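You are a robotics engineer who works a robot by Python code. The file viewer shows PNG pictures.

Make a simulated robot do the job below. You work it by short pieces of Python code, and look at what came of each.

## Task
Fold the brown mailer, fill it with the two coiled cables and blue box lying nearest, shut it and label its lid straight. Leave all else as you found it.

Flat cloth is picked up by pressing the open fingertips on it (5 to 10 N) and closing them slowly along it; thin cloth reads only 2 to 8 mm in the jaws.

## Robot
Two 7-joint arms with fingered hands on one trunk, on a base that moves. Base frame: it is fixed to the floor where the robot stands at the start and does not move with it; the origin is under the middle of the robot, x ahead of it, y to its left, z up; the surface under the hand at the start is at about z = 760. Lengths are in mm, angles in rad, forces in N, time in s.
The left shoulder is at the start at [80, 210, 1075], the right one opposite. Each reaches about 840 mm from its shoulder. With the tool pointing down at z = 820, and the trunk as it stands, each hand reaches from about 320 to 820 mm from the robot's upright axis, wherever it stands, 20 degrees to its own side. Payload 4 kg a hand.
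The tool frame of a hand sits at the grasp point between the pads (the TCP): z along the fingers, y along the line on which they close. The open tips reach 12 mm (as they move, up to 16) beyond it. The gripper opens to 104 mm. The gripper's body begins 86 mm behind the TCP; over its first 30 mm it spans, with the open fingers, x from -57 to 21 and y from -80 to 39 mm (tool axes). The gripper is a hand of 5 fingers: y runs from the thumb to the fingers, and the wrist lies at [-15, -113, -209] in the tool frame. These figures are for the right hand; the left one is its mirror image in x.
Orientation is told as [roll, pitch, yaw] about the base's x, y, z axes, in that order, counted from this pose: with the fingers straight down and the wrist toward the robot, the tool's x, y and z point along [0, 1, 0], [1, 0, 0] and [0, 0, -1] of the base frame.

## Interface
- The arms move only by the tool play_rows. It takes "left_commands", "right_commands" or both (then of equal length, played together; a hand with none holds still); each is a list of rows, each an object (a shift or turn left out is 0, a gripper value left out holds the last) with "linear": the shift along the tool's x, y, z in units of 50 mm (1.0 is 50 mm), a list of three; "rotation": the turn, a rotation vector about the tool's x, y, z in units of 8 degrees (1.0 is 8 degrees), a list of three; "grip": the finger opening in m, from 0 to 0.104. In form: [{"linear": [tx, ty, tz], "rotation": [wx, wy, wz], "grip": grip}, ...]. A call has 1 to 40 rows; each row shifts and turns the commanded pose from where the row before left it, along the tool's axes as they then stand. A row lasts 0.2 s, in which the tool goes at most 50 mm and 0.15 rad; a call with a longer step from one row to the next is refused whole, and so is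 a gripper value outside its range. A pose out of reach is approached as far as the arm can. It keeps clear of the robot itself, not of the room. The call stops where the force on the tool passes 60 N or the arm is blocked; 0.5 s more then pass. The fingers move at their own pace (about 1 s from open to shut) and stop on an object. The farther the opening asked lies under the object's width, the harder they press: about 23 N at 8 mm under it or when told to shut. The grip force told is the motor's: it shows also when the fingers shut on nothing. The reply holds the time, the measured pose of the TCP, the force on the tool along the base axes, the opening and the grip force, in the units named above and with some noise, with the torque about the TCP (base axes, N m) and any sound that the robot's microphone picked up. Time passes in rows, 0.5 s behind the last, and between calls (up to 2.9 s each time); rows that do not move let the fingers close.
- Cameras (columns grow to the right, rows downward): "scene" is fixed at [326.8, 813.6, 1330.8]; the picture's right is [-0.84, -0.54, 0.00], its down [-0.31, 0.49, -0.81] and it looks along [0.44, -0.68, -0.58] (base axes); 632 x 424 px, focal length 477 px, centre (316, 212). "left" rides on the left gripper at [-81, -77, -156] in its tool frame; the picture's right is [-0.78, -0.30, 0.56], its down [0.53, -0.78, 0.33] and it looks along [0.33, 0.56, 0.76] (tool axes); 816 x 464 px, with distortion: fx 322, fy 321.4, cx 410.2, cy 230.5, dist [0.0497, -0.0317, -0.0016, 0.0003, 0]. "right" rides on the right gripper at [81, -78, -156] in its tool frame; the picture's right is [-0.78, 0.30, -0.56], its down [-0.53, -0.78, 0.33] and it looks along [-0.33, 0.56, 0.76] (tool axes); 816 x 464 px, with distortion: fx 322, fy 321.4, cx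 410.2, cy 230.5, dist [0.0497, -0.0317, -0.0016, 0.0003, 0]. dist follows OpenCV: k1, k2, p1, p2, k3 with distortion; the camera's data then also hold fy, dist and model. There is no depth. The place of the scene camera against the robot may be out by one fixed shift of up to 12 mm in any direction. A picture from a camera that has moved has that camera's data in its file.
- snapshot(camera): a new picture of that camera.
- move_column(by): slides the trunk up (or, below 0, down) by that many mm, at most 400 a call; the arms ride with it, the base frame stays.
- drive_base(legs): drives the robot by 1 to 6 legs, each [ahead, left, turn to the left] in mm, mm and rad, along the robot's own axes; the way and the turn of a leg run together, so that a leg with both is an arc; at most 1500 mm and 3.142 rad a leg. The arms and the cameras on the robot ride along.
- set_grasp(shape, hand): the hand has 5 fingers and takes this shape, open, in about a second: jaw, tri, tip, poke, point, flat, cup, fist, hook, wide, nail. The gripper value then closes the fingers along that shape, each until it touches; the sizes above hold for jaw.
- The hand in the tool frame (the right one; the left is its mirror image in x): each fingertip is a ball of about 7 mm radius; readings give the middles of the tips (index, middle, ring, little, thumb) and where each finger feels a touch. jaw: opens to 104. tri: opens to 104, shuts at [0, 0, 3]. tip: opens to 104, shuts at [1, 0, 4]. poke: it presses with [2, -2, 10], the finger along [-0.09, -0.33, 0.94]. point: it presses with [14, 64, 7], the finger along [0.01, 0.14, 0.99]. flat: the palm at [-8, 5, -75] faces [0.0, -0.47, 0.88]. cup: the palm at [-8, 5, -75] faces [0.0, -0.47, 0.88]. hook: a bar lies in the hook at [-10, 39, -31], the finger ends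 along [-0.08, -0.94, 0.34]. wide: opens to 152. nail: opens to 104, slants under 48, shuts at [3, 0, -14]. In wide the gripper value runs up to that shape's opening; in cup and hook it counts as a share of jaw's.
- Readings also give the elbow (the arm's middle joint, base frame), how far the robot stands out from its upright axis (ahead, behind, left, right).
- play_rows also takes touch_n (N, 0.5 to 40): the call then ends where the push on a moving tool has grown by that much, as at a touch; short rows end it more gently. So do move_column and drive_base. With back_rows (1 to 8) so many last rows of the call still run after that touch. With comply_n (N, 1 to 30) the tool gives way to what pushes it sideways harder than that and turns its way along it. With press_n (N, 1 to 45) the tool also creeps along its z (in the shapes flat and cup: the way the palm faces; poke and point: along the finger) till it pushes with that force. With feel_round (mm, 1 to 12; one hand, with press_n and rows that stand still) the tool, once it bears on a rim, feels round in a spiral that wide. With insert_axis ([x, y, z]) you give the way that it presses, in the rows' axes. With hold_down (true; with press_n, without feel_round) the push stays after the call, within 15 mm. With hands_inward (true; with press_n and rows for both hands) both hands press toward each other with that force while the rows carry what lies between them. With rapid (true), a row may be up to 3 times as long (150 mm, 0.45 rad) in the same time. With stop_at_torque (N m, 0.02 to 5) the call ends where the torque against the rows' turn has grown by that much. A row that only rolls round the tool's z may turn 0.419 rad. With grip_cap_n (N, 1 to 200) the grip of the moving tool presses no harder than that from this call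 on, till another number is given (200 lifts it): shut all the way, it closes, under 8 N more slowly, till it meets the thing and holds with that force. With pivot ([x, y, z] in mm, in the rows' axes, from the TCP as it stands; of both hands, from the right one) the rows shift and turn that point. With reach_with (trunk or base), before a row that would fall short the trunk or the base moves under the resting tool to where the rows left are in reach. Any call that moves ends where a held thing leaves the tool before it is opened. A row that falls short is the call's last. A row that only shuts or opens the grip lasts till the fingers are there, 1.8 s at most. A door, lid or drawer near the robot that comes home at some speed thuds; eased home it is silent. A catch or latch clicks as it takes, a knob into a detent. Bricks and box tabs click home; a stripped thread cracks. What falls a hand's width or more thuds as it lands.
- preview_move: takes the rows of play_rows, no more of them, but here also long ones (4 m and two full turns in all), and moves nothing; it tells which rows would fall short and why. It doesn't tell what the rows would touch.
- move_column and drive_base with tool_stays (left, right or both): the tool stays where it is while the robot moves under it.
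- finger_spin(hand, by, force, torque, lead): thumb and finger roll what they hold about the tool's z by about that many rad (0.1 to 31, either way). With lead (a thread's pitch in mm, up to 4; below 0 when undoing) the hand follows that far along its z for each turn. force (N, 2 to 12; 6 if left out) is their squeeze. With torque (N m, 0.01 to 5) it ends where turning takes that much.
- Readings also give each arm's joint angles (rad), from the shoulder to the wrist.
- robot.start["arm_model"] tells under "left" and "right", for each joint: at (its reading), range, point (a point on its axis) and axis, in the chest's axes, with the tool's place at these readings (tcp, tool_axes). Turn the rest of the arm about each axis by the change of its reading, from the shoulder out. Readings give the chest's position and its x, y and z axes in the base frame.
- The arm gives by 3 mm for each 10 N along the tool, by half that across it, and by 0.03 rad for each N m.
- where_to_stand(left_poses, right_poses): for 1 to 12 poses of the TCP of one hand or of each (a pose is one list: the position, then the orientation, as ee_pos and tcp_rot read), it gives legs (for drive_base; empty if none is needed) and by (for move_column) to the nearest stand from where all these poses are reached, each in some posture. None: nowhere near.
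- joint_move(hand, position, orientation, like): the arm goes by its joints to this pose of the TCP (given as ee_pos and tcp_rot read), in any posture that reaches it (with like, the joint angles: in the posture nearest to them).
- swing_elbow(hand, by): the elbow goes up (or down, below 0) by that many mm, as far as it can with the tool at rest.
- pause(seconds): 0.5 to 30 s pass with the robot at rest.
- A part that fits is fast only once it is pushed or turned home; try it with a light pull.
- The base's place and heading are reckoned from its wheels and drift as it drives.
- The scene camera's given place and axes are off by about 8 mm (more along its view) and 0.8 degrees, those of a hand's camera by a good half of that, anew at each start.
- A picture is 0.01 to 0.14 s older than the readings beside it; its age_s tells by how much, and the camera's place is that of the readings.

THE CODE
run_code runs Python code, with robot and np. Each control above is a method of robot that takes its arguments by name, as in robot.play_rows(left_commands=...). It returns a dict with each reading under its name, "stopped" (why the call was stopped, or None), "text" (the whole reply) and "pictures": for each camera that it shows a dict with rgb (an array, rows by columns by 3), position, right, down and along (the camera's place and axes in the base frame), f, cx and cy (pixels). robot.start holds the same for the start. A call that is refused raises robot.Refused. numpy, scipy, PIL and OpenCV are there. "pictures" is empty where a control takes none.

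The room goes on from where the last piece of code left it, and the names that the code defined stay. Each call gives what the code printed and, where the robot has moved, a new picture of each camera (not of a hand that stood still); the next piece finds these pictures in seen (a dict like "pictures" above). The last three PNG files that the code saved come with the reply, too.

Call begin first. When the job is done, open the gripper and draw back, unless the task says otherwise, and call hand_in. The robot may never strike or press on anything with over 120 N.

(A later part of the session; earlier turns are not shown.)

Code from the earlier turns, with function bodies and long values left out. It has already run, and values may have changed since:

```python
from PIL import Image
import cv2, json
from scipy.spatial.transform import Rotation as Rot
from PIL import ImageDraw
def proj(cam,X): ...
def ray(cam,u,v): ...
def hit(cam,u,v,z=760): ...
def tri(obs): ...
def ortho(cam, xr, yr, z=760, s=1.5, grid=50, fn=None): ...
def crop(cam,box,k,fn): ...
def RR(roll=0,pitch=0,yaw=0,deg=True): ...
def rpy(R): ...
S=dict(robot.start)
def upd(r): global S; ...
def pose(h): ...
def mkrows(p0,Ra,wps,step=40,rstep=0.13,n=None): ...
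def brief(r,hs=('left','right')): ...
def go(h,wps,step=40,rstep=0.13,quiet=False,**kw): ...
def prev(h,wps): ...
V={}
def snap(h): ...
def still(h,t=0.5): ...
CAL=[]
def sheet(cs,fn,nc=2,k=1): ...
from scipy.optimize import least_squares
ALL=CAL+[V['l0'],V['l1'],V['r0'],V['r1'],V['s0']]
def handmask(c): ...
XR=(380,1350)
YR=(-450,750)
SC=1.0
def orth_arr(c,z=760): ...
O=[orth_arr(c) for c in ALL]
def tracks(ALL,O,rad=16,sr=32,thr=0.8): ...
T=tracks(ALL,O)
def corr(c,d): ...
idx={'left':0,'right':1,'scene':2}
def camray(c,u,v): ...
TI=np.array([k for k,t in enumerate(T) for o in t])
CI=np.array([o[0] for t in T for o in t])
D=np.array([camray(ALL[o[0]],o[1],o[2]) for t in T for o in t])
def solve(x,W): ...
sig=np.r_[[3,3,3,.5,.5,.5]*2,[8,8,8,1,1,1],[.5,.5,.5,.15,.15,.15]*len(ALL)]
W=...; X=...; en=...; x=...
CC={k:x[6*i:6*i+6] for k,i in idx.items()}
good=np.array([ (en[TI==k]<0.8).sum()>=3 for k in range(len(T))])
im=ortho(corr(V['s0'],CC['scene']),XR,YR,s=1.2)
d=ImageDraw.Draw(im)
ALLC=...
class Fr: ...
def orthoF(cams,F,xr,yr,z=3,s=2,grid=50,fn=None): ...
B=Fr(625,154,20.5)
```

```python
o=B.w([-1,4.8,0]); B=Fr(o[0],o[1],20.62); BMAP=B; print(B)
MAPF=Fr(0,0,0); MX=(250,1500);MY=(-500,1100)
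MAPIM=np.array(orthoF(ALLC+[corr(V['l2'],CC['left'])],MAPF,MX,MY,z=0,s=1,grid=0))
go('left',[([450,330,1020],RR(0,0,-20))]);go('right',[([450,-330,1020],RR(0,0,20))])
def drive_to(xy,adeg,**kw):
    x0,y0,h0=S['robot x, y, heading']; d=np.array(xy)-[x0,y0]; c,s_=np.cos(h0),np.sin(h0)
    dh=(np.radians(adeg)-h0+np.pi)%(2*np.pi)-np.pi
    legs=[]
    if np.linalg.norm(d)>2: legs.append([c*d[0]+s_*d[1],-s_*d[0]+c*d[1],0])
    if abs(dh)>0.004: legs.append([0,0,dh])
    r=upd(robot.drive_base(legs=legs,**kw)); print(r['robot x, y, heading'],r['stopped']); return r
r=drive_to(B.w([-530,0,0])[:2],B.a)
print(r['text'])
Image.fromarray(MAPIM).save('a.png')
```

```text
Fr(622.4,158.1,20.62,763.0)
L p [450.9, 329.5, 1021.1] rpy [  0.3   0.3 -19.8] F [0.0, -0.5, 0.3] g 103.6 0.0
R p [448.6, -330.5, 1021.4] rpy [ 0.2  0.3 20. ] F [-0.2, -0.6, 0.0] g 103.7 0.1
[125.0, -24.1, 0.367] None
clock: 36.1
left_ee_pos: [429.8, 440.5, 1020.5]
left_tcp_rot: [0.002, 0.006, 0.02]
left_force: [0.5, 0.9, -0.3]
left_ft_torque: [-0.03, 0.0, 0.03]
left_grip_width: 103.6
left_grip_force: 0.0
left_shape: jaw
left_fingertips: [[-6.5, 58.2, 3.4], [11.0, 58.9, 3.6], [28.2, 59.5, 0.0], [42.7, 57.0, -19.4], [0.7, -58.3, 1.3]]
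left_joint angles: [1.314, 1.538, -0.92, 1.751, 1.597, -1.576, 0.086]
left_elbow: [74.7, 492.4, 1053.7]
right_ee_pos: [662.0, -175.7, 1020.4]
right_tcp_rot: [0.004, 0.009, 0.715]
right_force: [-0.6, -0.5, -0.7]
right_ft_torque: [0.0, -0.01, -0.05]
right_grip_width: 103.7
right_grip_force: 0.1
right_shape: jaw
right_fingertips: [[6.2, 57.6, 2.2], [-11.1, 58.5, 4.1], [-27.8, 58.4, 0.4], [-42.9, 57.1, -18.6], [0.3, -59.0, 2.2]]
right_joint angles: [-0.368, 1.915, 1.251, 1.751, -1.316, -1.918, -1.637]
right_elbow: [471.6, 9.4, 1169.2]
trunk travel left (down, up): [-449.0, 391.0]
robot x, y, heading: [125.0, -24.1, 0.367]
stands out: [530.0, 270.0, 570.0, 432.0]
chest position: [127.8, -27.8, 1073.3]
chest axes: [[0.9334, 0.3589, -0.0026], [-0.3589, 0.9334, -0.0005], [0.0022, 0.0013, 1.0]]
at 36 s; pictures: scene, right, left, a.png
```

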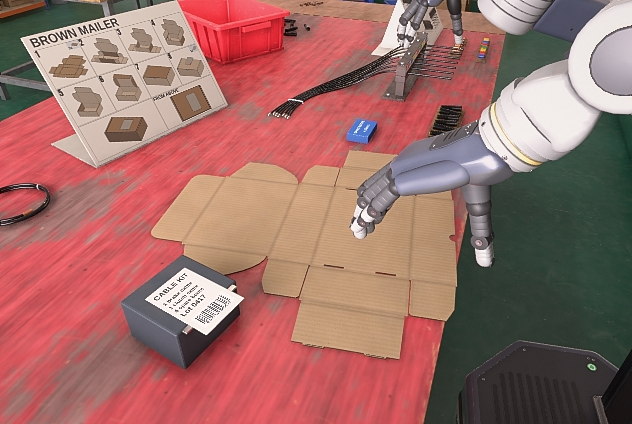

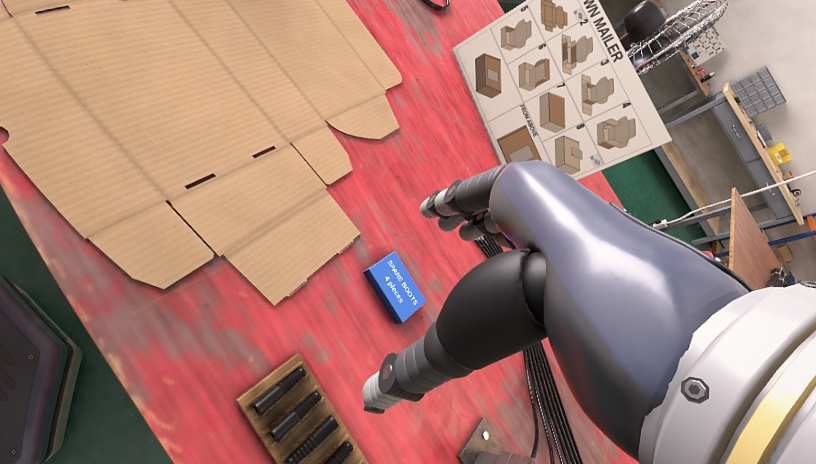

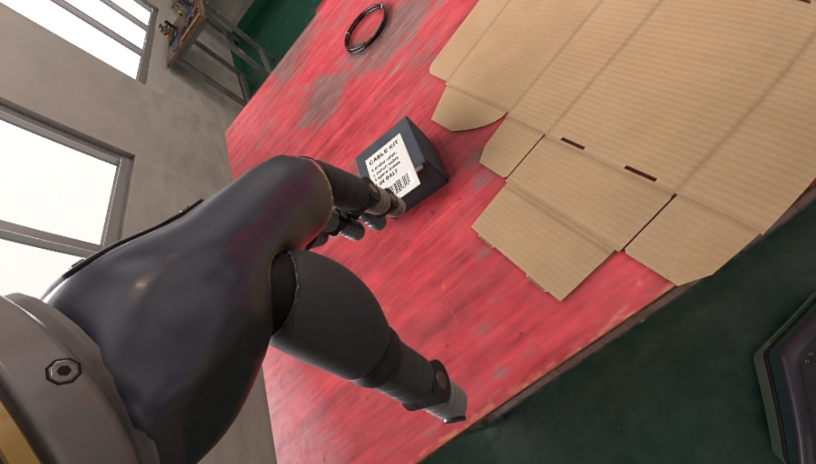

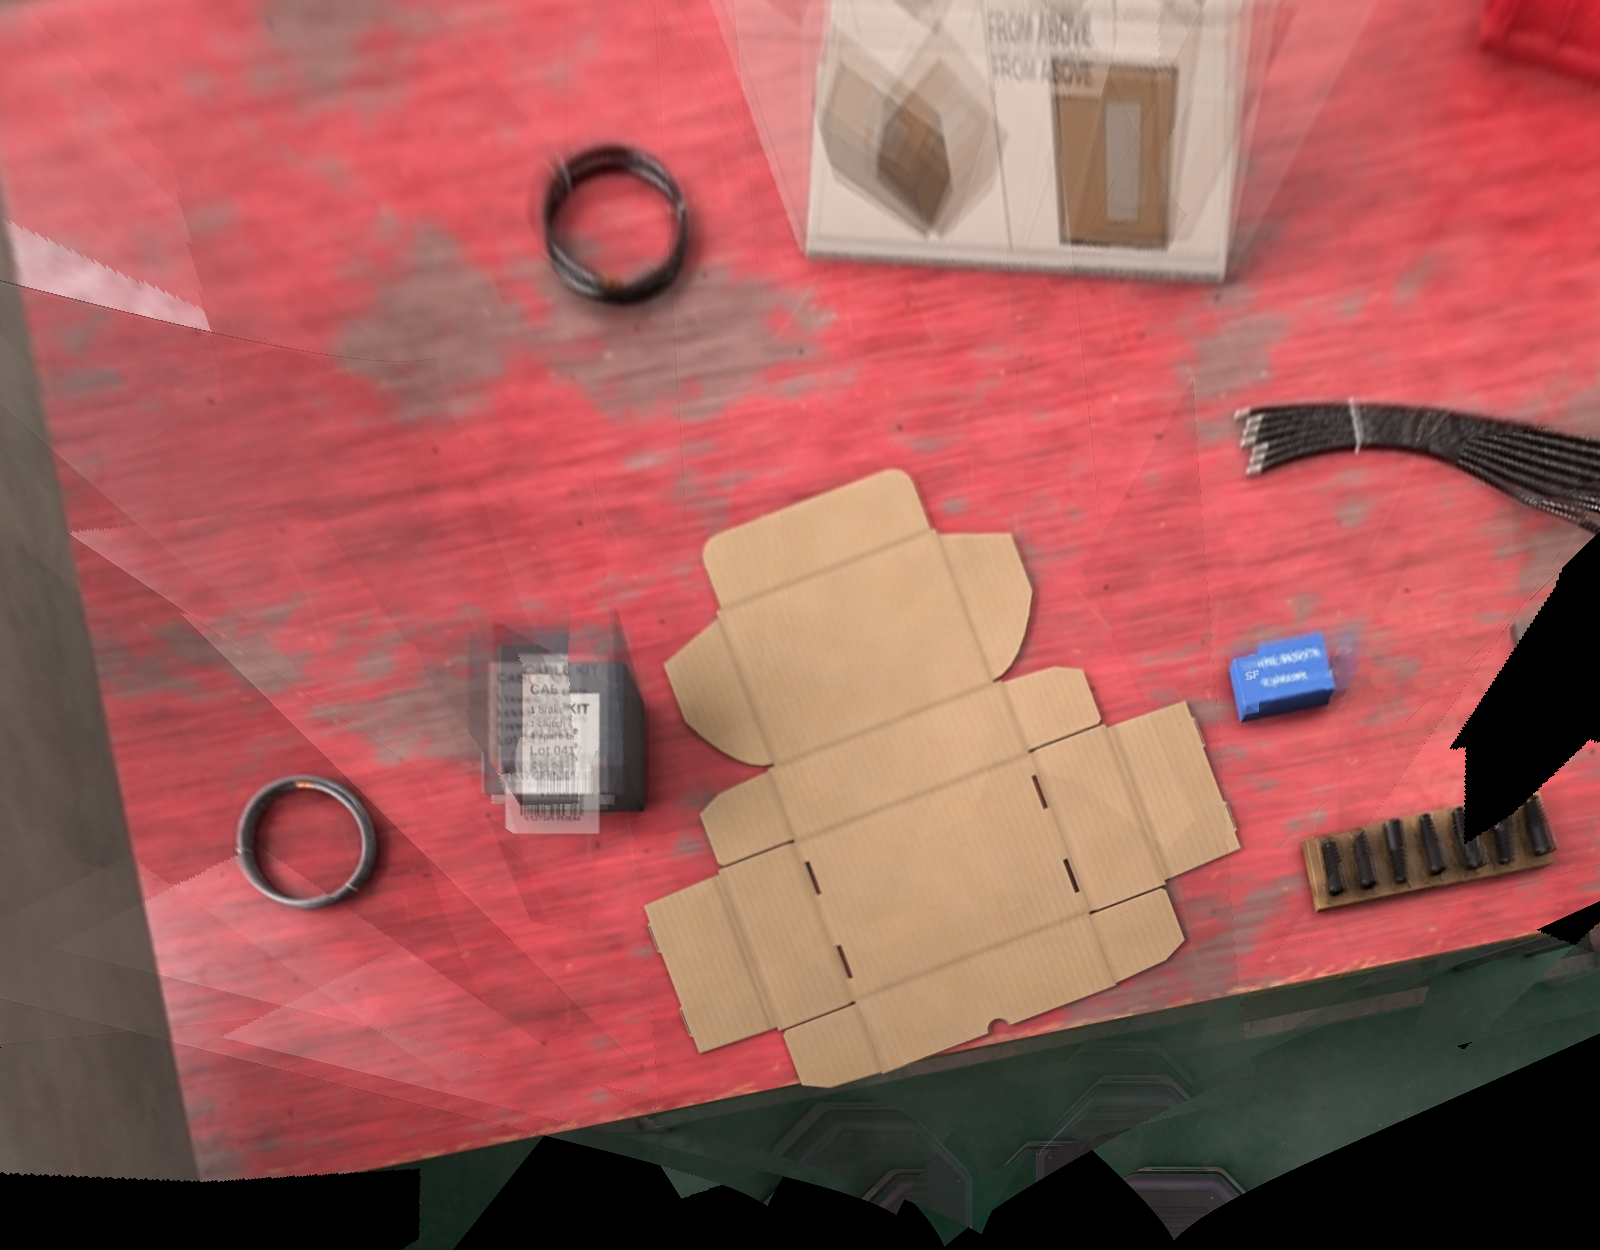

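```python
def hp(g): 
    g=cv2.GaussianBlur(g.astype(np.float32),(0,0),1.3); b=cv2.GaussianBlur(g,(0,0),8); return (g-b)/(b+20)
def redmask(im):
    im=cv2.GaussianBlur(im,(0,0),2).astype(float); r,g,b=im[...,0],im[...,1],im[...,2]
    return ((r>g*1.12)&(r>90)&(b>g*0.88)).astype(np.uint8)
MG=hp(MAPIM[...,1]);MM=redmask(MAPIM)
MF=Fr(0,0,0)   # map frame as seen in the reported frame (z offset 763)
def reloc(cams,sr=25,rad=22):
    global MF
    A=[];Bq=[]
    for c in cams:
        im=np.array(orthoF([c,c],MF,MX,MY,z=0,s=1,grid=0)); g=hp(im[...,1]); m=cv2.erode(redmask(im)&MM,np.ones((2*rad+3,2*rad+3),np.uint8))
        e=sr+rad+2;m[:e]=0;m[-e:]=0;m[:,:e]=0;m[:,-e:]=0
        pts=cv2.goodFeaturesToTrack(g,80,0.01,20,mask=m,blockSize=9)
        if pts is None: continue
        for x_,y_ in pts[:,0].astype(int):
            res=cv2.matchTemplate(MG[y_-rad-sr:y_+rad+sr+1,x_-rad-sr:x_+rad+sr+1],g[y_-rad:y_+rad+1,x_-rad:x_+rad+1],cv2.TM_CCOEFF_NORMED); _,mx,_,(a,b)=cv2.minMaxLoc(res)
            if mx<0.65 or a in(0,2*sr) or b in (0,2*sr): continue
            pw=MF.w([MX[1]-y_,MY[1]-x_,0])
            if np.linalg.norm(pw-c['position'])>800: continue
            A.append([MX[1]-(y_+b-sr),MY[1]-(x_+a-sr),0]);Bq.append(pw)
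    A=np.array(A,float);Bq=np.array(Bq)
    f=lambda q:(Fr(*q).w(A)-Bq)[:,:2].ravel()
    s_=least_squares(f,[MF.o[0],MF.o[1],MF.a],loss='cauchy',f_scale=1.0); MF=Fr(*s_.x)
    print('reloc',len(A),'med',np.median(np.abs(s_.fun)).round(2),MF)
def cam(h,c=None):
    if c is None: c=snap(h)
    c=dict(c);c['name']=h
    c=corr(c,CC[h])
    if h=='scene':
        c['position']=MF.w(c['position']-[0,0,763])
        for k in ('right','down','along'): c[k]=MF.R@c[k]
    return c
def map2w(F): 
    o=MF.w([F.o[0],F.o[1],0]); return Fr(o[0],o[1],F.a+MF.a)
r=upd(robot.move_column(by=120)); brief(r)
reloc([cam('left'),cam('right')]); B=map2w(BMAP); print(B)
r=upd(robot.joint_move(hand='right',position=list(B.w([-60,-330,300])),orientation=[0,0,np.radians(B.a+20)],like=[-1.314, 1.538, 0.92, 1.751, -1.597, -1.576, -0.086])); print(r['right_joint angles'],r['right_elbow'])
go('left',[([520,520,1030],RR(0,0,33))])
ims=[];ims2=[]
def shp(h,s,g=None):
    r=upd(robot.set_grasp(shape=s,hand=h))
    if g is not None: r=grip(h,g)
    print(h,s,g,r[h+'_fingertips'],r[h+'_grip_width']); return r
def grip(h,g,**kw): return upd(robot.play_rows(**{h+'_commands':[{'grip':g/1000}]},**kw))
for s_,g in (('nail',100),('nail',48),('nail',25),('nail',0),('tip',30),('poke',None),('point',None),('flat',None),('jaw',0)):
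    shp('left',s_,g)
    c=snap('scene'); ims.append(Image.fromarray(c['rgb']).crop((200,20,560,380)).resize((540,540),Image.BICUBIC))
    c=snap('left'); ims2.append(Image.fromarray(c['rgb']).crop((230,100,590,460)).resize((540,540),Image.BICUBIC))
sheet(ims,'a.png',3);sheet(ims2,'b.png',3)
```

```text
L p [430.8, 442.1, 1139.3] rpy [0.1 0.3 1.1] F [0.6, 0.7, 0.5] g 103.6 0.0
R p [662.3, -174.5, 1139.4] rpy [ 0.2  0.5 41. ] F [-0.7, -0.3, -0.8] g 103.7 0.0
reloc 62 med 0.23 Fr(-0.1,-1.6,-0.04,763.0)
Fr(622.4,156.2,20.58,763.0)
[-0.36, 1.841, 1.482, 1.787, -1.218, -1.724, -1.724] [479.2, 11.4, 1271.9]
L p [521.8, 520.5, 1028.7] rpy [-0.1 -0.2 32.9] F [0.3, -0.1, 0.8] g 103.6 0.1
left nail 100 [[0.1, 55.8, 2.5], [9.1, -3.1, -47.1], [25.0, -7.0, -55.2], [35.9, -9.2, -61.3], [0.3, -58.2, 1.7]] 97.7
left nail 48 [[-1.1, 31.7, -14.2], [9.1, -3.1, -47.1], [25.0, -7.0, -55.2], [36.4, -8.0, -61.7], [0.3, -31.6, -14.4]] 48.4
left nail 25 [[-1.4, 19.7, -14.3], [9.5, -4.3, -48.4], [25.7, -6.7, -55.8], [36.6, -8.8, -62.1], [-2.0, -19.9, -14.9]] 24.4
left nail 0 [[-3.6, 4.1, -13.1], [9.4, -3.7, -47.2], [25.4, -7.7, -55.5], [36.6, -8.8, -62.1], [-1.8, -7.5, -14.1]] 0.1
left tip 30 [[0.2, 22.0, 4.4], [9.4, -3.7, -47.2], [25.4, -7.7, -55.5], [36.0, -8.0, -62.1], [0.0, -21.7, 3.4]] 29.8
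left poke None [[-1.3, 5.9, 5.8], [8.5, -3.0, -42.1], [25.2, -7.1, -50.2], [38.2, -9.4, -56.6], [-10.5, 0.7, -38.8]] 0.0
left point None [[-13.9, 60.6, 1.8], [9.8, -7.3, -51.8], [25.0, -10.3, -59.9], [37.1, -12.5, -61.7], [-19.3, 32.9, -26.7]] 0.0
left flat None [[-11.4, 95.3, -21.8], [11.7, 101.2, -15.1], [33.5, 93.1, -17.1], [57.0, 66.8, -28.0], [-41.2, 56.9, -48.3]] 0.0
left jaw 0 [[-5.7, 4.1, 3.8], [11.1, 2.2, 4.7], [27.5, 3.3, 0.6], [43.6, 42.7, -12.4], [-0.7, -6.6, 4.0]] 0.0
at 66 s; pictures: scene, right, left, a.png, b.png
```

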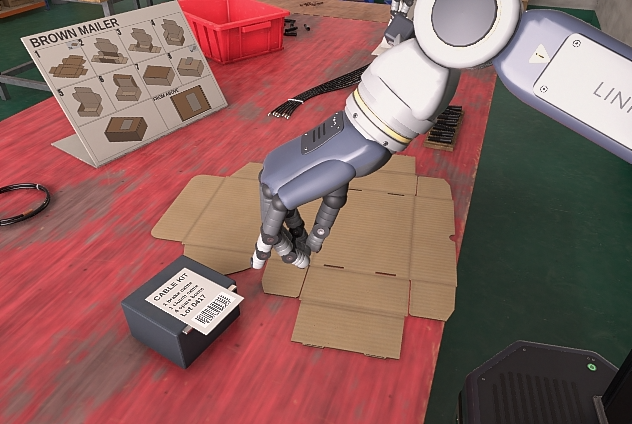

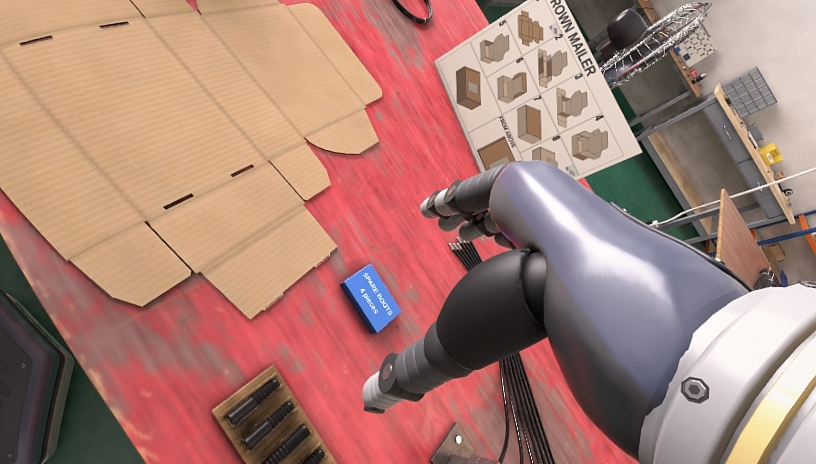

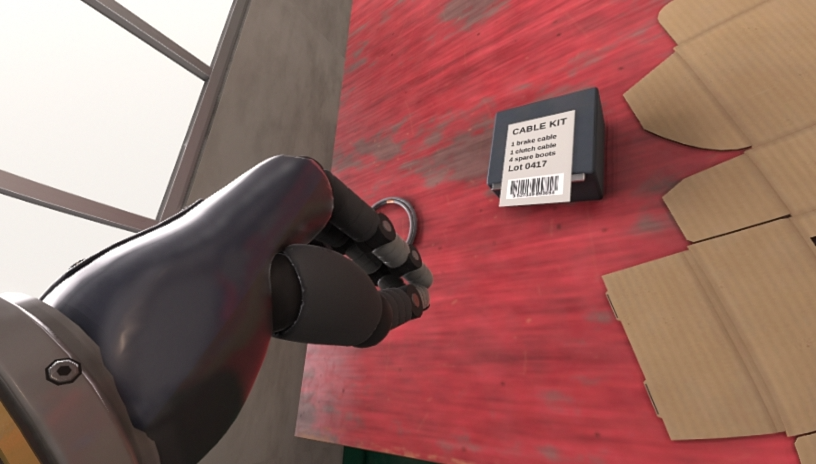

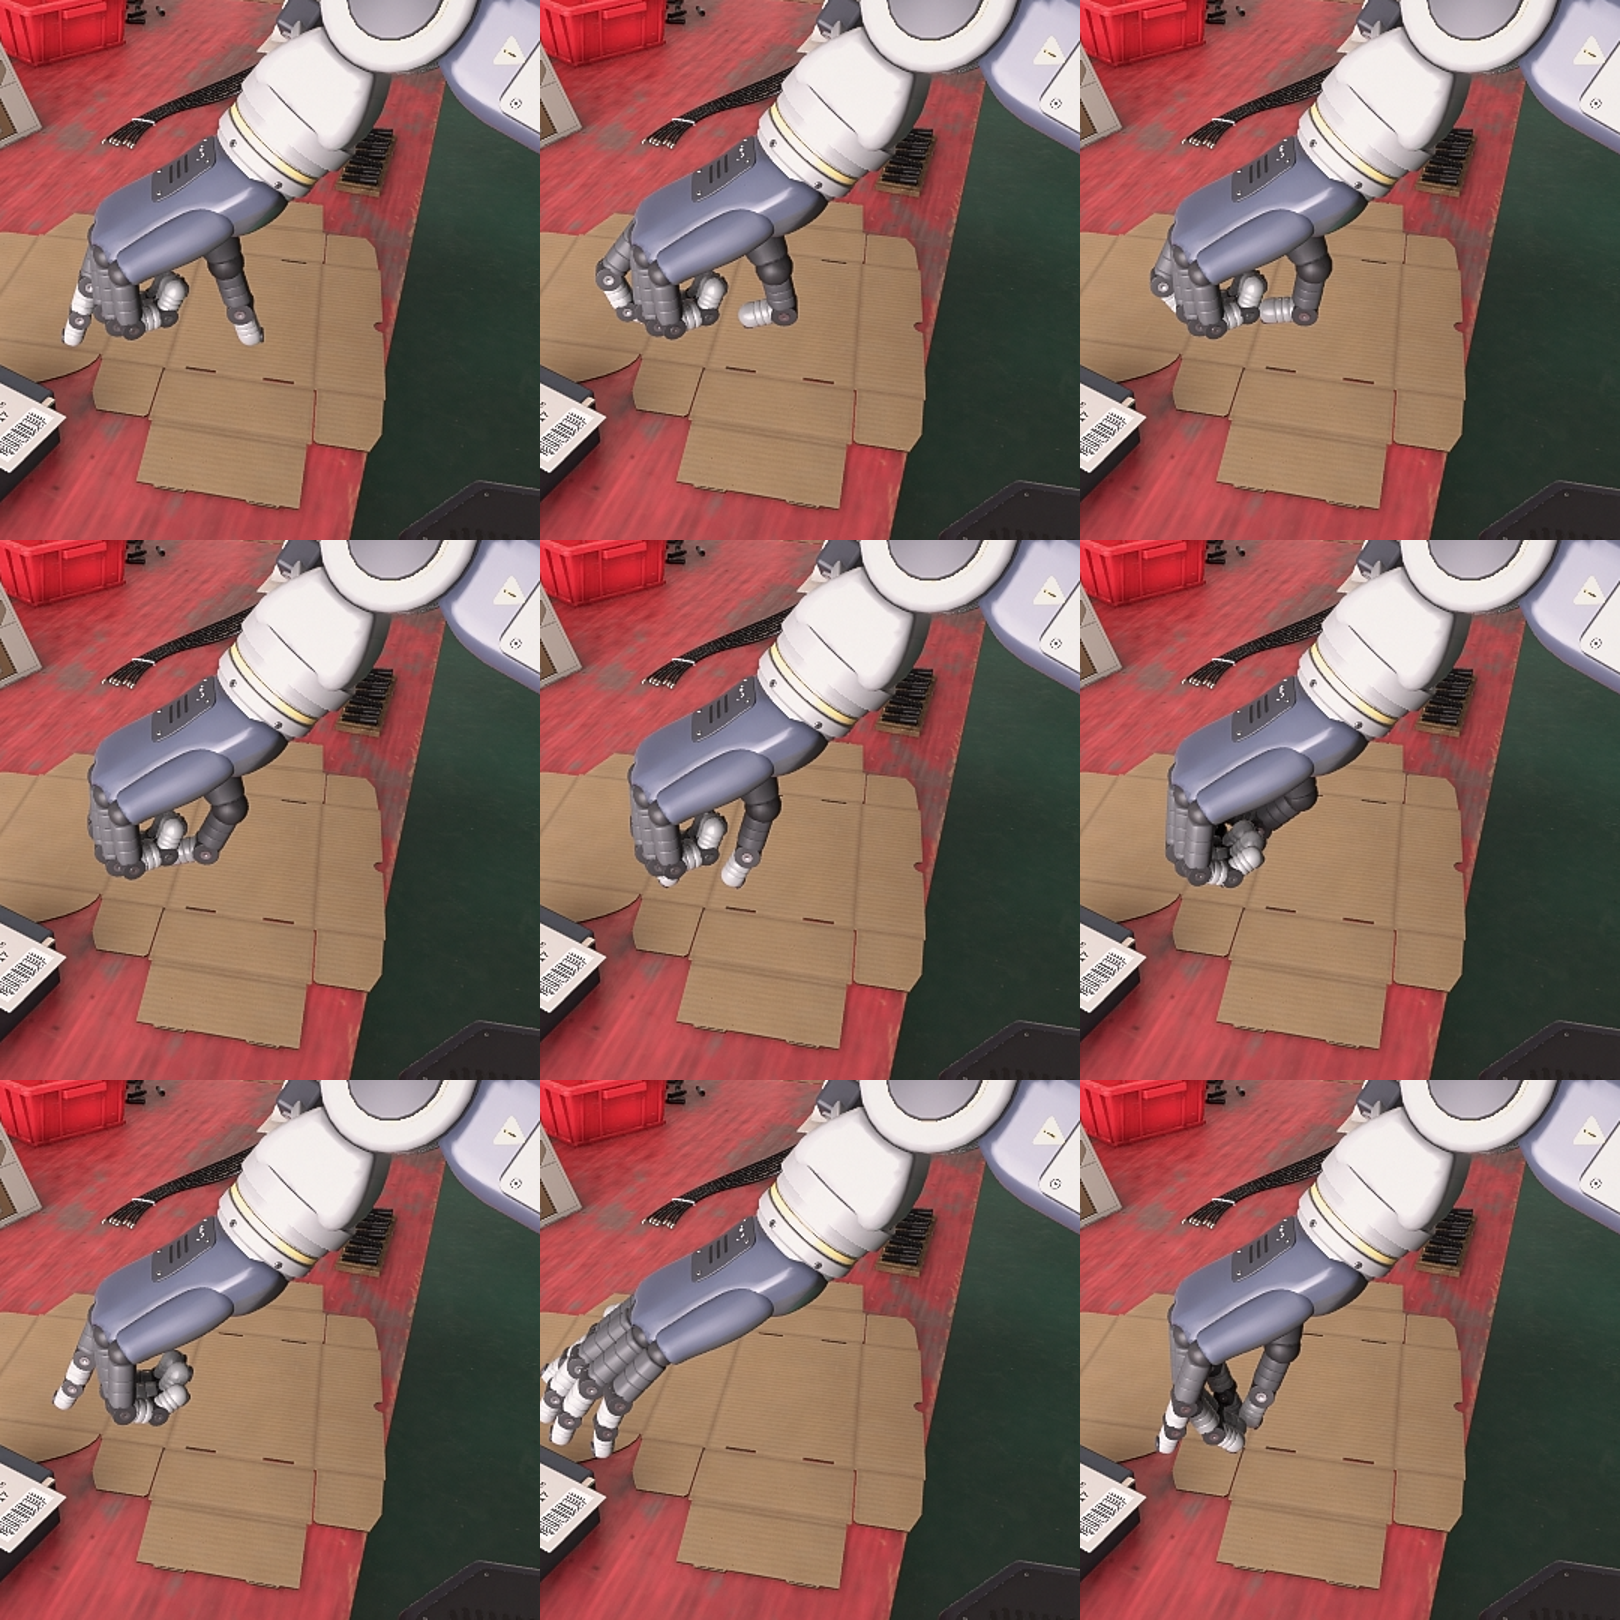

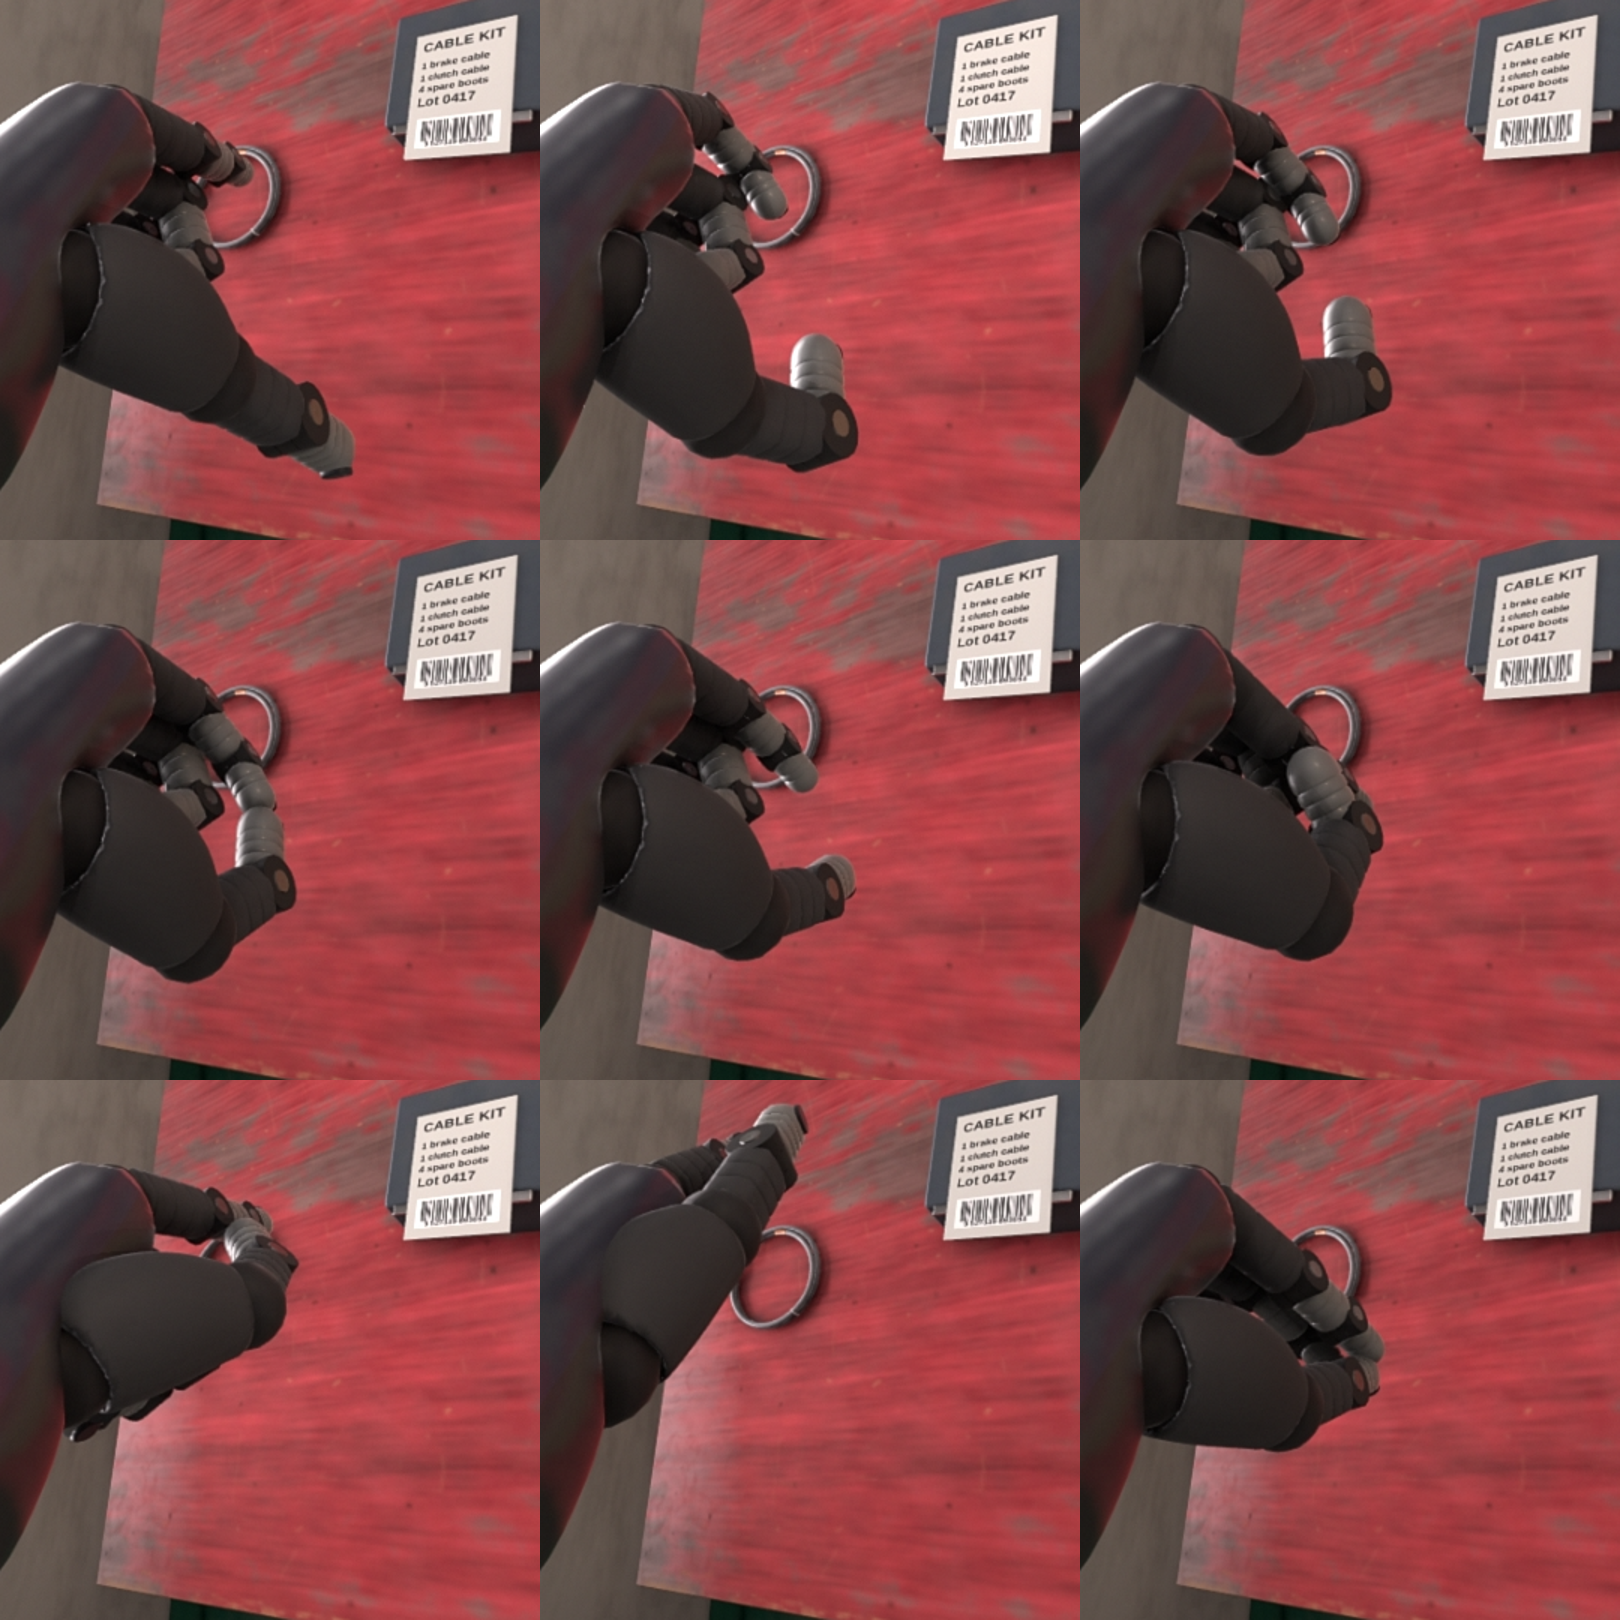

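```python
AM=robot.start['arm_model']
def fk(h,q):
    m=AM[h];R=np.eye(3);t=np.zeros(3);pts=[]
    for i in range(7):
        a=np.array(m['axis'][i]);a/=np.linalg.norm(a);p=np.array(m['point'][i]); pts.append(R@p+t)
        Ri=Rot.from_rotvec(a*(q[i]-m['at'][i])).as_matrix(); t=t+R@(p-Ri@p); R=R@Ri
    return R@np.array(m['tcp'])+t, R@np.array(m['tool_axes']).T, np.array(pts)
def chest(): return np.array(S['chest position']),np.array(S['chest axes']).T
def fkw(h,q):
    p,R,pts=fk(h,q);cp,cR=chest(); return cR@p+cp,cR@R,pts@cR.T+cp
for h in ('left','right'):
    p,R,pts=fkw(h,S[h+'_joint angles']); print(p.round(),S[h+'_ee_pos'],pts[3].round(),S[h+'_elbow'],pts[5].round())
q=[1.314, 1.538, -0.92, 1.751, 1.597, -1.576, 0.086]
print(fk('left',q)[0],fk('right',q)[0],fk('left',q)[1].round(2),fk('right',q)[1].round(2))
def ik(h,p,R,q0,dz=0):
    lo,hi=np.array(AM[h]['range']).T
    def f(q):
        a,b,_=fkw(h,q); return np.r_[a+[0,0,dz]-p,200*Rot.from_matrix(b@R.T).as_rotvec(),0.5*(q-q0)]
    s=least_squares(f,np.clip(q0,lo+.06,hi-.06),bounds=(lo+.03,hi-.03)); return s.x,np.linalg.norm(s.fun[:6])
```

```text
[ 520.  517. 1032.] [521.1, 519.1, 1029.4] [ 133.  492. 1140.] [131.6, 494.9, 1141.8] [ 415.  468. 1240.]
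[ 681. -176. 1064.] [682.6, -173.8, 1063.2] [ 480.   12. 1272.] [478.5, 10.5, 1272.0] [ 605. -262. 1273.]
[446.77258969 326.29407501 -50.91018624] [ 446.81379199 -329.07657691  -51.80041553] [[ 0.34  0.94  0.  ]
 [ 0.94 -0.34  0.01]
 [ 0.01 -0.   -1.  ]] [[-0.34  0.94  0.  ]
 [ 0.94  0.34 -0.  ]
 [-0.    0.   -1.  ]]
at 66 s; pictures: none, as the robot has not moved
```

```python
go('left',[(B.w([-60,330,300]),RR(0,0,B.a-20))])
print(S['left_joint angles'])
r=upd(robot.joint_move(hand='right',position=list(B.w([-60,-330,300])),orientation=[0,0,np.radians(B.a+20)],like=S['left_joint angles'])); print(r['right_joint angles'],r['right_elbow']); brief(r)
```

```text
L p [449.6, 444.3, 1063.9] rpy [ 0.4 -0.2  0.6] F [0.4, 0.0, 0.0] g 0.0 22.8
[1.333, 1.377, -1.107, 1.808, 1.438, -1.412, 0.04]
[1.332, 1.34, -1.054, 1.789, 1.422, -1.471, 0.012] [426.2, -443.1, 1116.4]
L p [449.4, 444.2, 1064.2] rpy [ 0.4 -0.1  0.7] F [-0.3, -0.4, 0.2] g 0.0 23.3
R p [683.5, -174.6, 1062.4] rpy [ 0.1  0.1 40.6] F [0.0, -0.3, 0.1] g 103.7 0.0
at 74 s; pictures: scene, left
```

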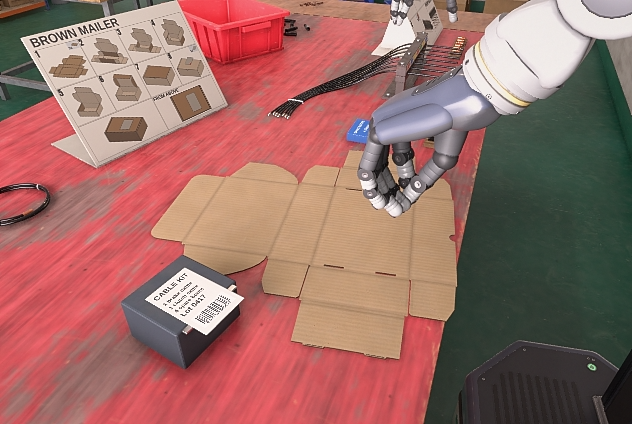

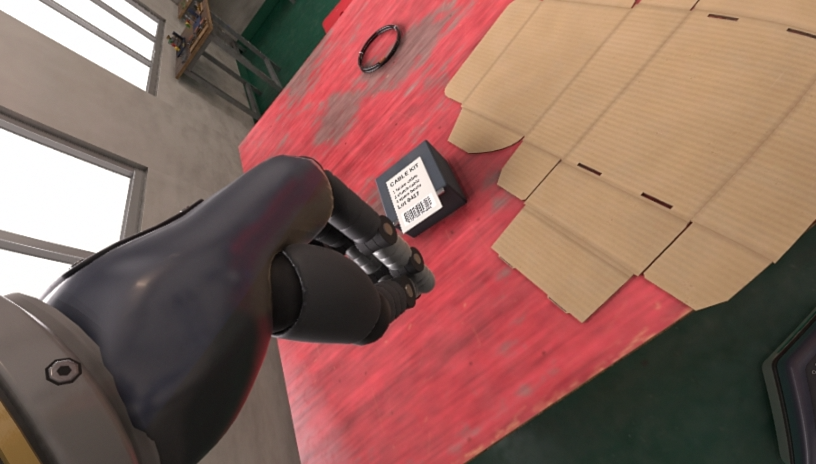

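```python
def RB(roll=0,pitch=0,yaw=0): return B.R@RR(roll,pitch,yaw)
def tips(h):
    p,R=pose(h); return B.l(np.array(S[h+'_fingertips'])@R.T+p)
def W_(pt,o,tip=(0,0,0),g=None):
    R=RB(*o) if not isinstance(o,np.ndarray) else o
    return (B.w(pt)-R@np.array(tip,float),R,g)
def st(h,r=None):
    p,R=pose(h); t=tips(h)
    print(h[0].upper(),'tcp',B.l(p).round(1),'rpy',np.degrees(rpy(B.R.T@R)).round(1),'F',(B.R.T@np.array(S[h+'_force'])).round(1),'g',S[h+'_grip_width'],S[h+'_grip_force'],'idx',t[0].round(1),'thb',t[4].round(1))
    if r is not None:
        if r.get('stopped'): print('  STOPPED:',r['stopped'])
        known=('clock','left_ee','left_tcp','left_force:','left_ft','left_grip','left_shape','left_fingertips','left_joint','left_elbow','right_ee','right_tcp','right_force:','right_ft','right_grip','right_shape','right_fingertips','right_joint','right_elbow','trunk travel','robot x','stands out','chest','left joints allow','right joints allow')
        for l in r['text'].split('\n'):
            if not l.startswith(known): print('  >',l)
def gb(h,pts,o=None,tip=(0,0,0),g=None,q=False,**kw):
    if np.ndim(pts[0])==0 and not isinstance(pts[0],(tuple,list)): pts=[pts]
    if o is None: o=pose(h)[1]
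    r=go(h,[W_(p,o,tip,g) for p in pts],quiet=True,**kw)
    if not q: st(h,r)
    return r
def hold(h,n=15,rows=6,**kw):
    r=upd(robot.play_rows(**{h+'_commands':[{}for _ in range(rows)]},press_n=n,hold_down=True,**kw)); st(h,r); return r
grip('left',50)
gb('left',[25,70,120],(0,0,-90))
gb('left',[25,70,25],(0,0,-90))
gb('left',[25,70,5],(0,0,-90),touch_n=4,step=4)
hold('left',15)
shp('right','nail',46)
TH=np.array(S['right_fingertips'][4]);print(TH)
gb('right',[-176,-95,120],(0,-6,0),TH)
gb('right',[-176,-95,25],(0,-6,0),TH)
```

```text
L tcp [ 24.5  66.7 120.1] rpy [ -0.2   0.1 -89.9] F [0.2 0.2 0.6] g 48.8 0.1 idx [ 19.   34.9 116.4] thb [ 24.9  99.2 117.2]
L tcp [25.  71.4 25.7] rpy [ -0.2  -0.1 -89.9] F [ 0.2 -0.7 -0.1] g 48.8 0.0 idx [19.5 39.6 22. ] thb [ 25.4 103.9  22.8]
L tcp [25.9 70.1 12.9] rpy [  0.2   0.2 -90.4] F [-0.3  0.   0.6] g 49.1 0.0 idx [20.2 38.4  9.1] thb [ 26.6 102.6  10.1]
  STOPPED: stopped in row 6 (left hand): the force on the tool changed by as much as was asked; the commanded pose now lies on the row's line, as far along as the tool got
  > stopped in row 6 (left hand): the force on the tool changed by as much as was asked; the commanded pose now lies on the row's line, as far along as the tool got
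L tcp [26.  69.6 12.6] rpy [  0.3  -0.2 -90.3] F [-1.5  1.2 15.8] g 50.1 0.1 idx [20.4 37.9  9. ] thb [ 26.7 102.1   9.6]
  > left_mean force: [-1.38, 0.04, 13.68]
  > left_still pressing with: 15
  > left_touch: [[-9.0, 34.5, 12.3], [6.7, 31.0, 12.7], -, -, [-4.1, -37.9, 12.3]]
  > right_mean force: [-0.01, -0.13, -0.21]
right nail 46 [[1.0, 29.3, -14.1], [-8.4, -3.8, -46.8], [-25.1, -6.6, -55.3], [-37.5, -8.7, -60.9], [0.9, -30.8, -14.9]] 46.0
[  0.9 -30.8 -14.9]
R tcp [-141.2  -97.7  108.2] rpy [ 0.2 -6.2  0.2] F [-0.5 -0.1 -0.2] g 46.1 0.1 idx [-113.6  -96.6  125.4] thb [-173.4  -96.9  119.7]
  > left_still pressing with: 15
  > left_touch: [[-10.0, 33.2, 12.2], [7.8, 30.6, 11.9], -, -, [-4.2, -37.1, 11.4]]
R tcp [-145.6  -95.    12.5] rpy [-0.1 -5.9 -0.3] F [-0.2  0.6  1.3] g 46.1 0.0 idx [-117.9  -94.1   29.5] thb [-177.8  -93.9   24.2]
  > left_still pressing with: 15
  > left_touch: [[-9.5, 33.9, 12.4], -, -, -, [-4.2, -37.1, 12.1]]
at 91 s; pictures: scene, right, left
```

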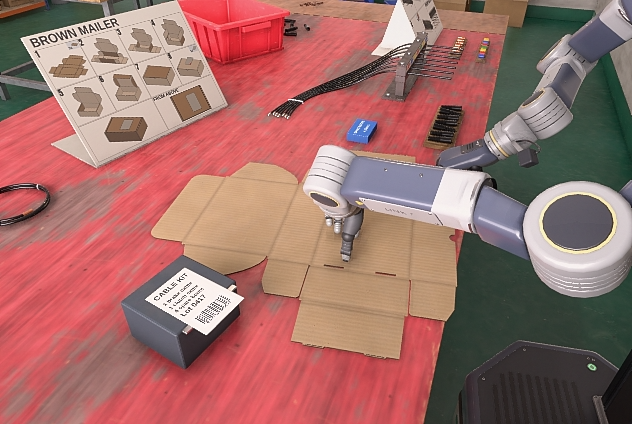

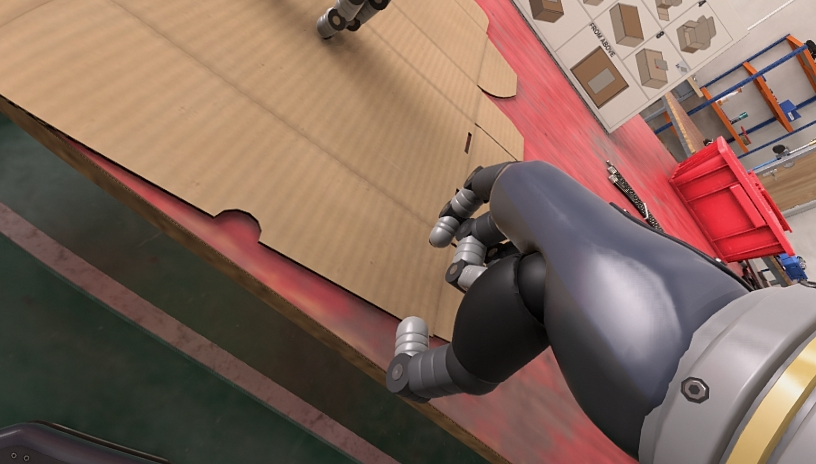

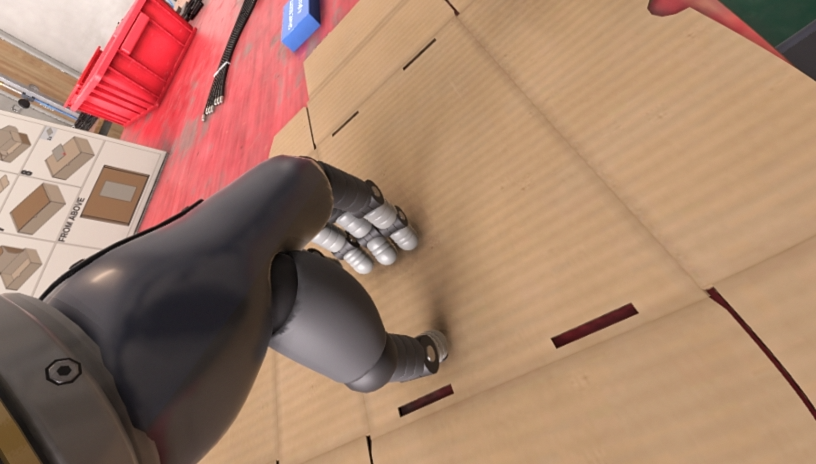

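```python
def st(h,r=None):
    p,R=pose(h); t=tips(h)
    print(h[0].upper(),'tcp',B.l(p).round(1),'rpy',np.degrees(rpy(B.R.T@R)).round(1),'F',(B.R.T@np.array(S[h+'_force'])).round(1),'g',S[h+'_grip_width'],S[h+'_grip_force'],'idx',t[0].round(1),'thb',t[4].round(1))
    if r is not None:
        if r.get('stopped'): print('  STOPPED:',r['stopped'][:90])
        known=('stopped','clock','left_ee','left_tcp','left_force:','left_ft','left_grip','left_shape','left_fingertips','left_joint','left_elbow','right_ee','right_tcp','right_force:','right_ft','right_grip','right_shape','right_fingertips','right_joint','right_elbow','trunk travel','robot x','stands out','chest','left joints allow','right joints allow', ('left' if h=='right' else 'right')+'_')
        for l in r['text'].split('\n'):
            if not l.startswith(known): print('  >',l)
r=gb('right',[-176,-95,2],(0,-6,0),TH,touch_n=3,step=2)
r=upd(robot.play_rows(right_commands=[{}]*4,press_n=3)); st('right',r)
crop(snap('right'),(300,200,540,420),4,'a.png')
```

```text
R tcp [-141.5  -97.9   -6.8] rpy [-0.2 -5.8  0.3] F [ 0.  -0.4  1.7] g 45.7 0.0 idx [-113.7  -96.7   10.2] thb [-173.6  -97.1    4.9]
  STOPPED: stopped in row 12 (right hand): the force on the tool changed by as much as was asked; the
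  > right_touch: [-, -, -, -, [-2.6, -33.4, -6.4]]
R tcp [-142.2  -95.3   -5.8] rpy [-0.1 -5.8  0.3] F [1.7 0.8 4.2] g 45.5 0.1 idx [-114.5  -94.2   11.2] thb [-173.6  -94.     6.1]
  > right_mean force: [0.53, 0.31, 2.31]
  > right_touch: [-, -, -, -, [-3.6, -32.6, -7.4]]
at 95 s; pictures: scene, right, a.png
```

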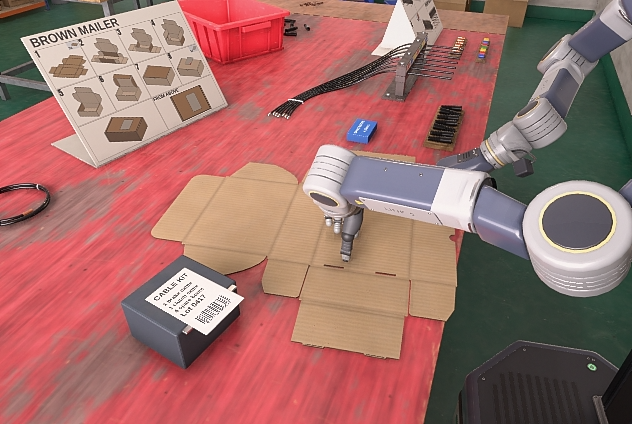

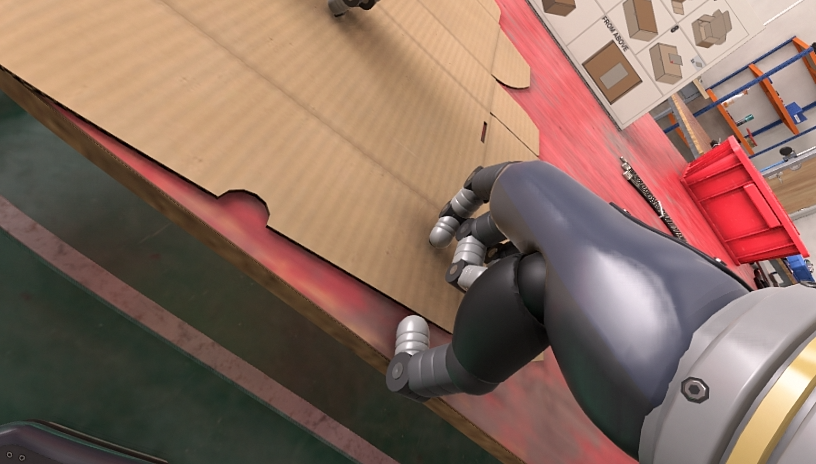

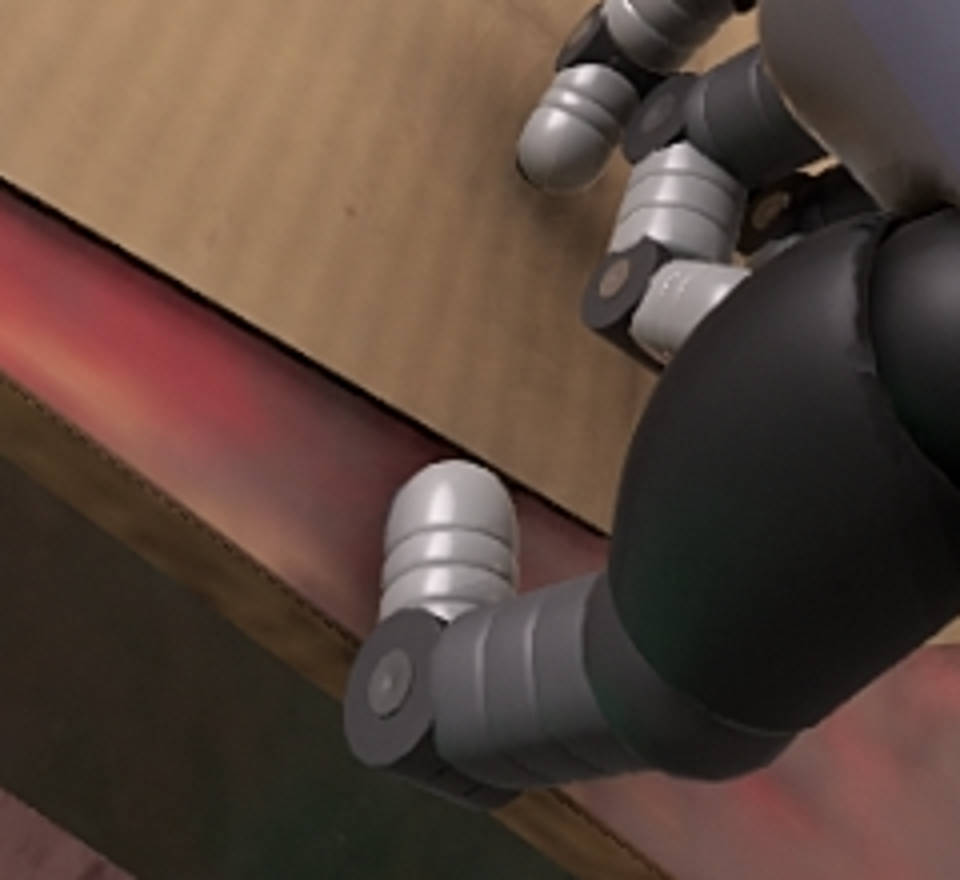

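```python
def rel(h,d,n=1,extra=0,q=False,**kw):
    p,R=pose(h); v=R.T@(B.R@np.array(d,float))/n/50
    r=upd(robot.play_rows(**{h+'_commands':[{'linear':list(v)} for _ in range(n)]+[{} for _ in range(extra)]},**kw))
    if not q: st(h,r)
    return r
ims=[]
for d in (4,3,3,2):
    rel('right',[d,0,0],3,2,press_n=3)
    ims.append(Image.fromarray(snap('right')['rgb']).crop((320,250,500,400)).resize((720,600),Image.BICUBIC))
sheet(ims,'a.png')
```

```text
R tcp [-139.9  -96.9   -7.1] rpy [-0.2 -5.8  0.3] F [-0.7 -0.2 -0.5] g 46.0 0.0 idx [-112.2  -95.6    9.9] thb [-172.3  -96.2    4.8]
  > right_mean force: [-0.6, -0.4, 2.11]
R tcp [-135.7  -96.4   -6.8] rpy [-0.1 -5.7  0.3] F [-0.7  0.9  4. ] g 46.3 0.0 idx [-107.9  -95.3   10.1] thb [-168.   -95.7    5.2]
  > right_mean force: [-0.77, -0.56, 3.86]
  > right_touch: [-, -, -, -, [-2.5, -33.5, -6.7]]
R tcp [-134.6  -97.3   -6.7] rpy [-0.1 -5.7  0.3] F [-3.6 -1.2  1.1] g 47.4 0.1 idx [-106.9  -96.2   10.2] thb [-167.   -96.2    4. ]
  > right_mean force: [-2.85, -1.97, 2.7]
  > right_touch: [-, -, -, -, [-0.6, -27.9, -7.7]]
R tcp [-131.1  -96.3   -6. ] rpy [-0.1 -5.7  0.3] F [-2.9 -1.6  4.5] g 45.7 0.0 idx [-103.3  -95.1   10.9] thb [-163.1  -96.2    6.1]
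  > right_mean force: [-3.35, -2.9, 2.28]
  > right_touch: [-, -, -, -, [-2.0, -28.2, -7.0]]
at 101 s; pictures: scene, right, a.png
```

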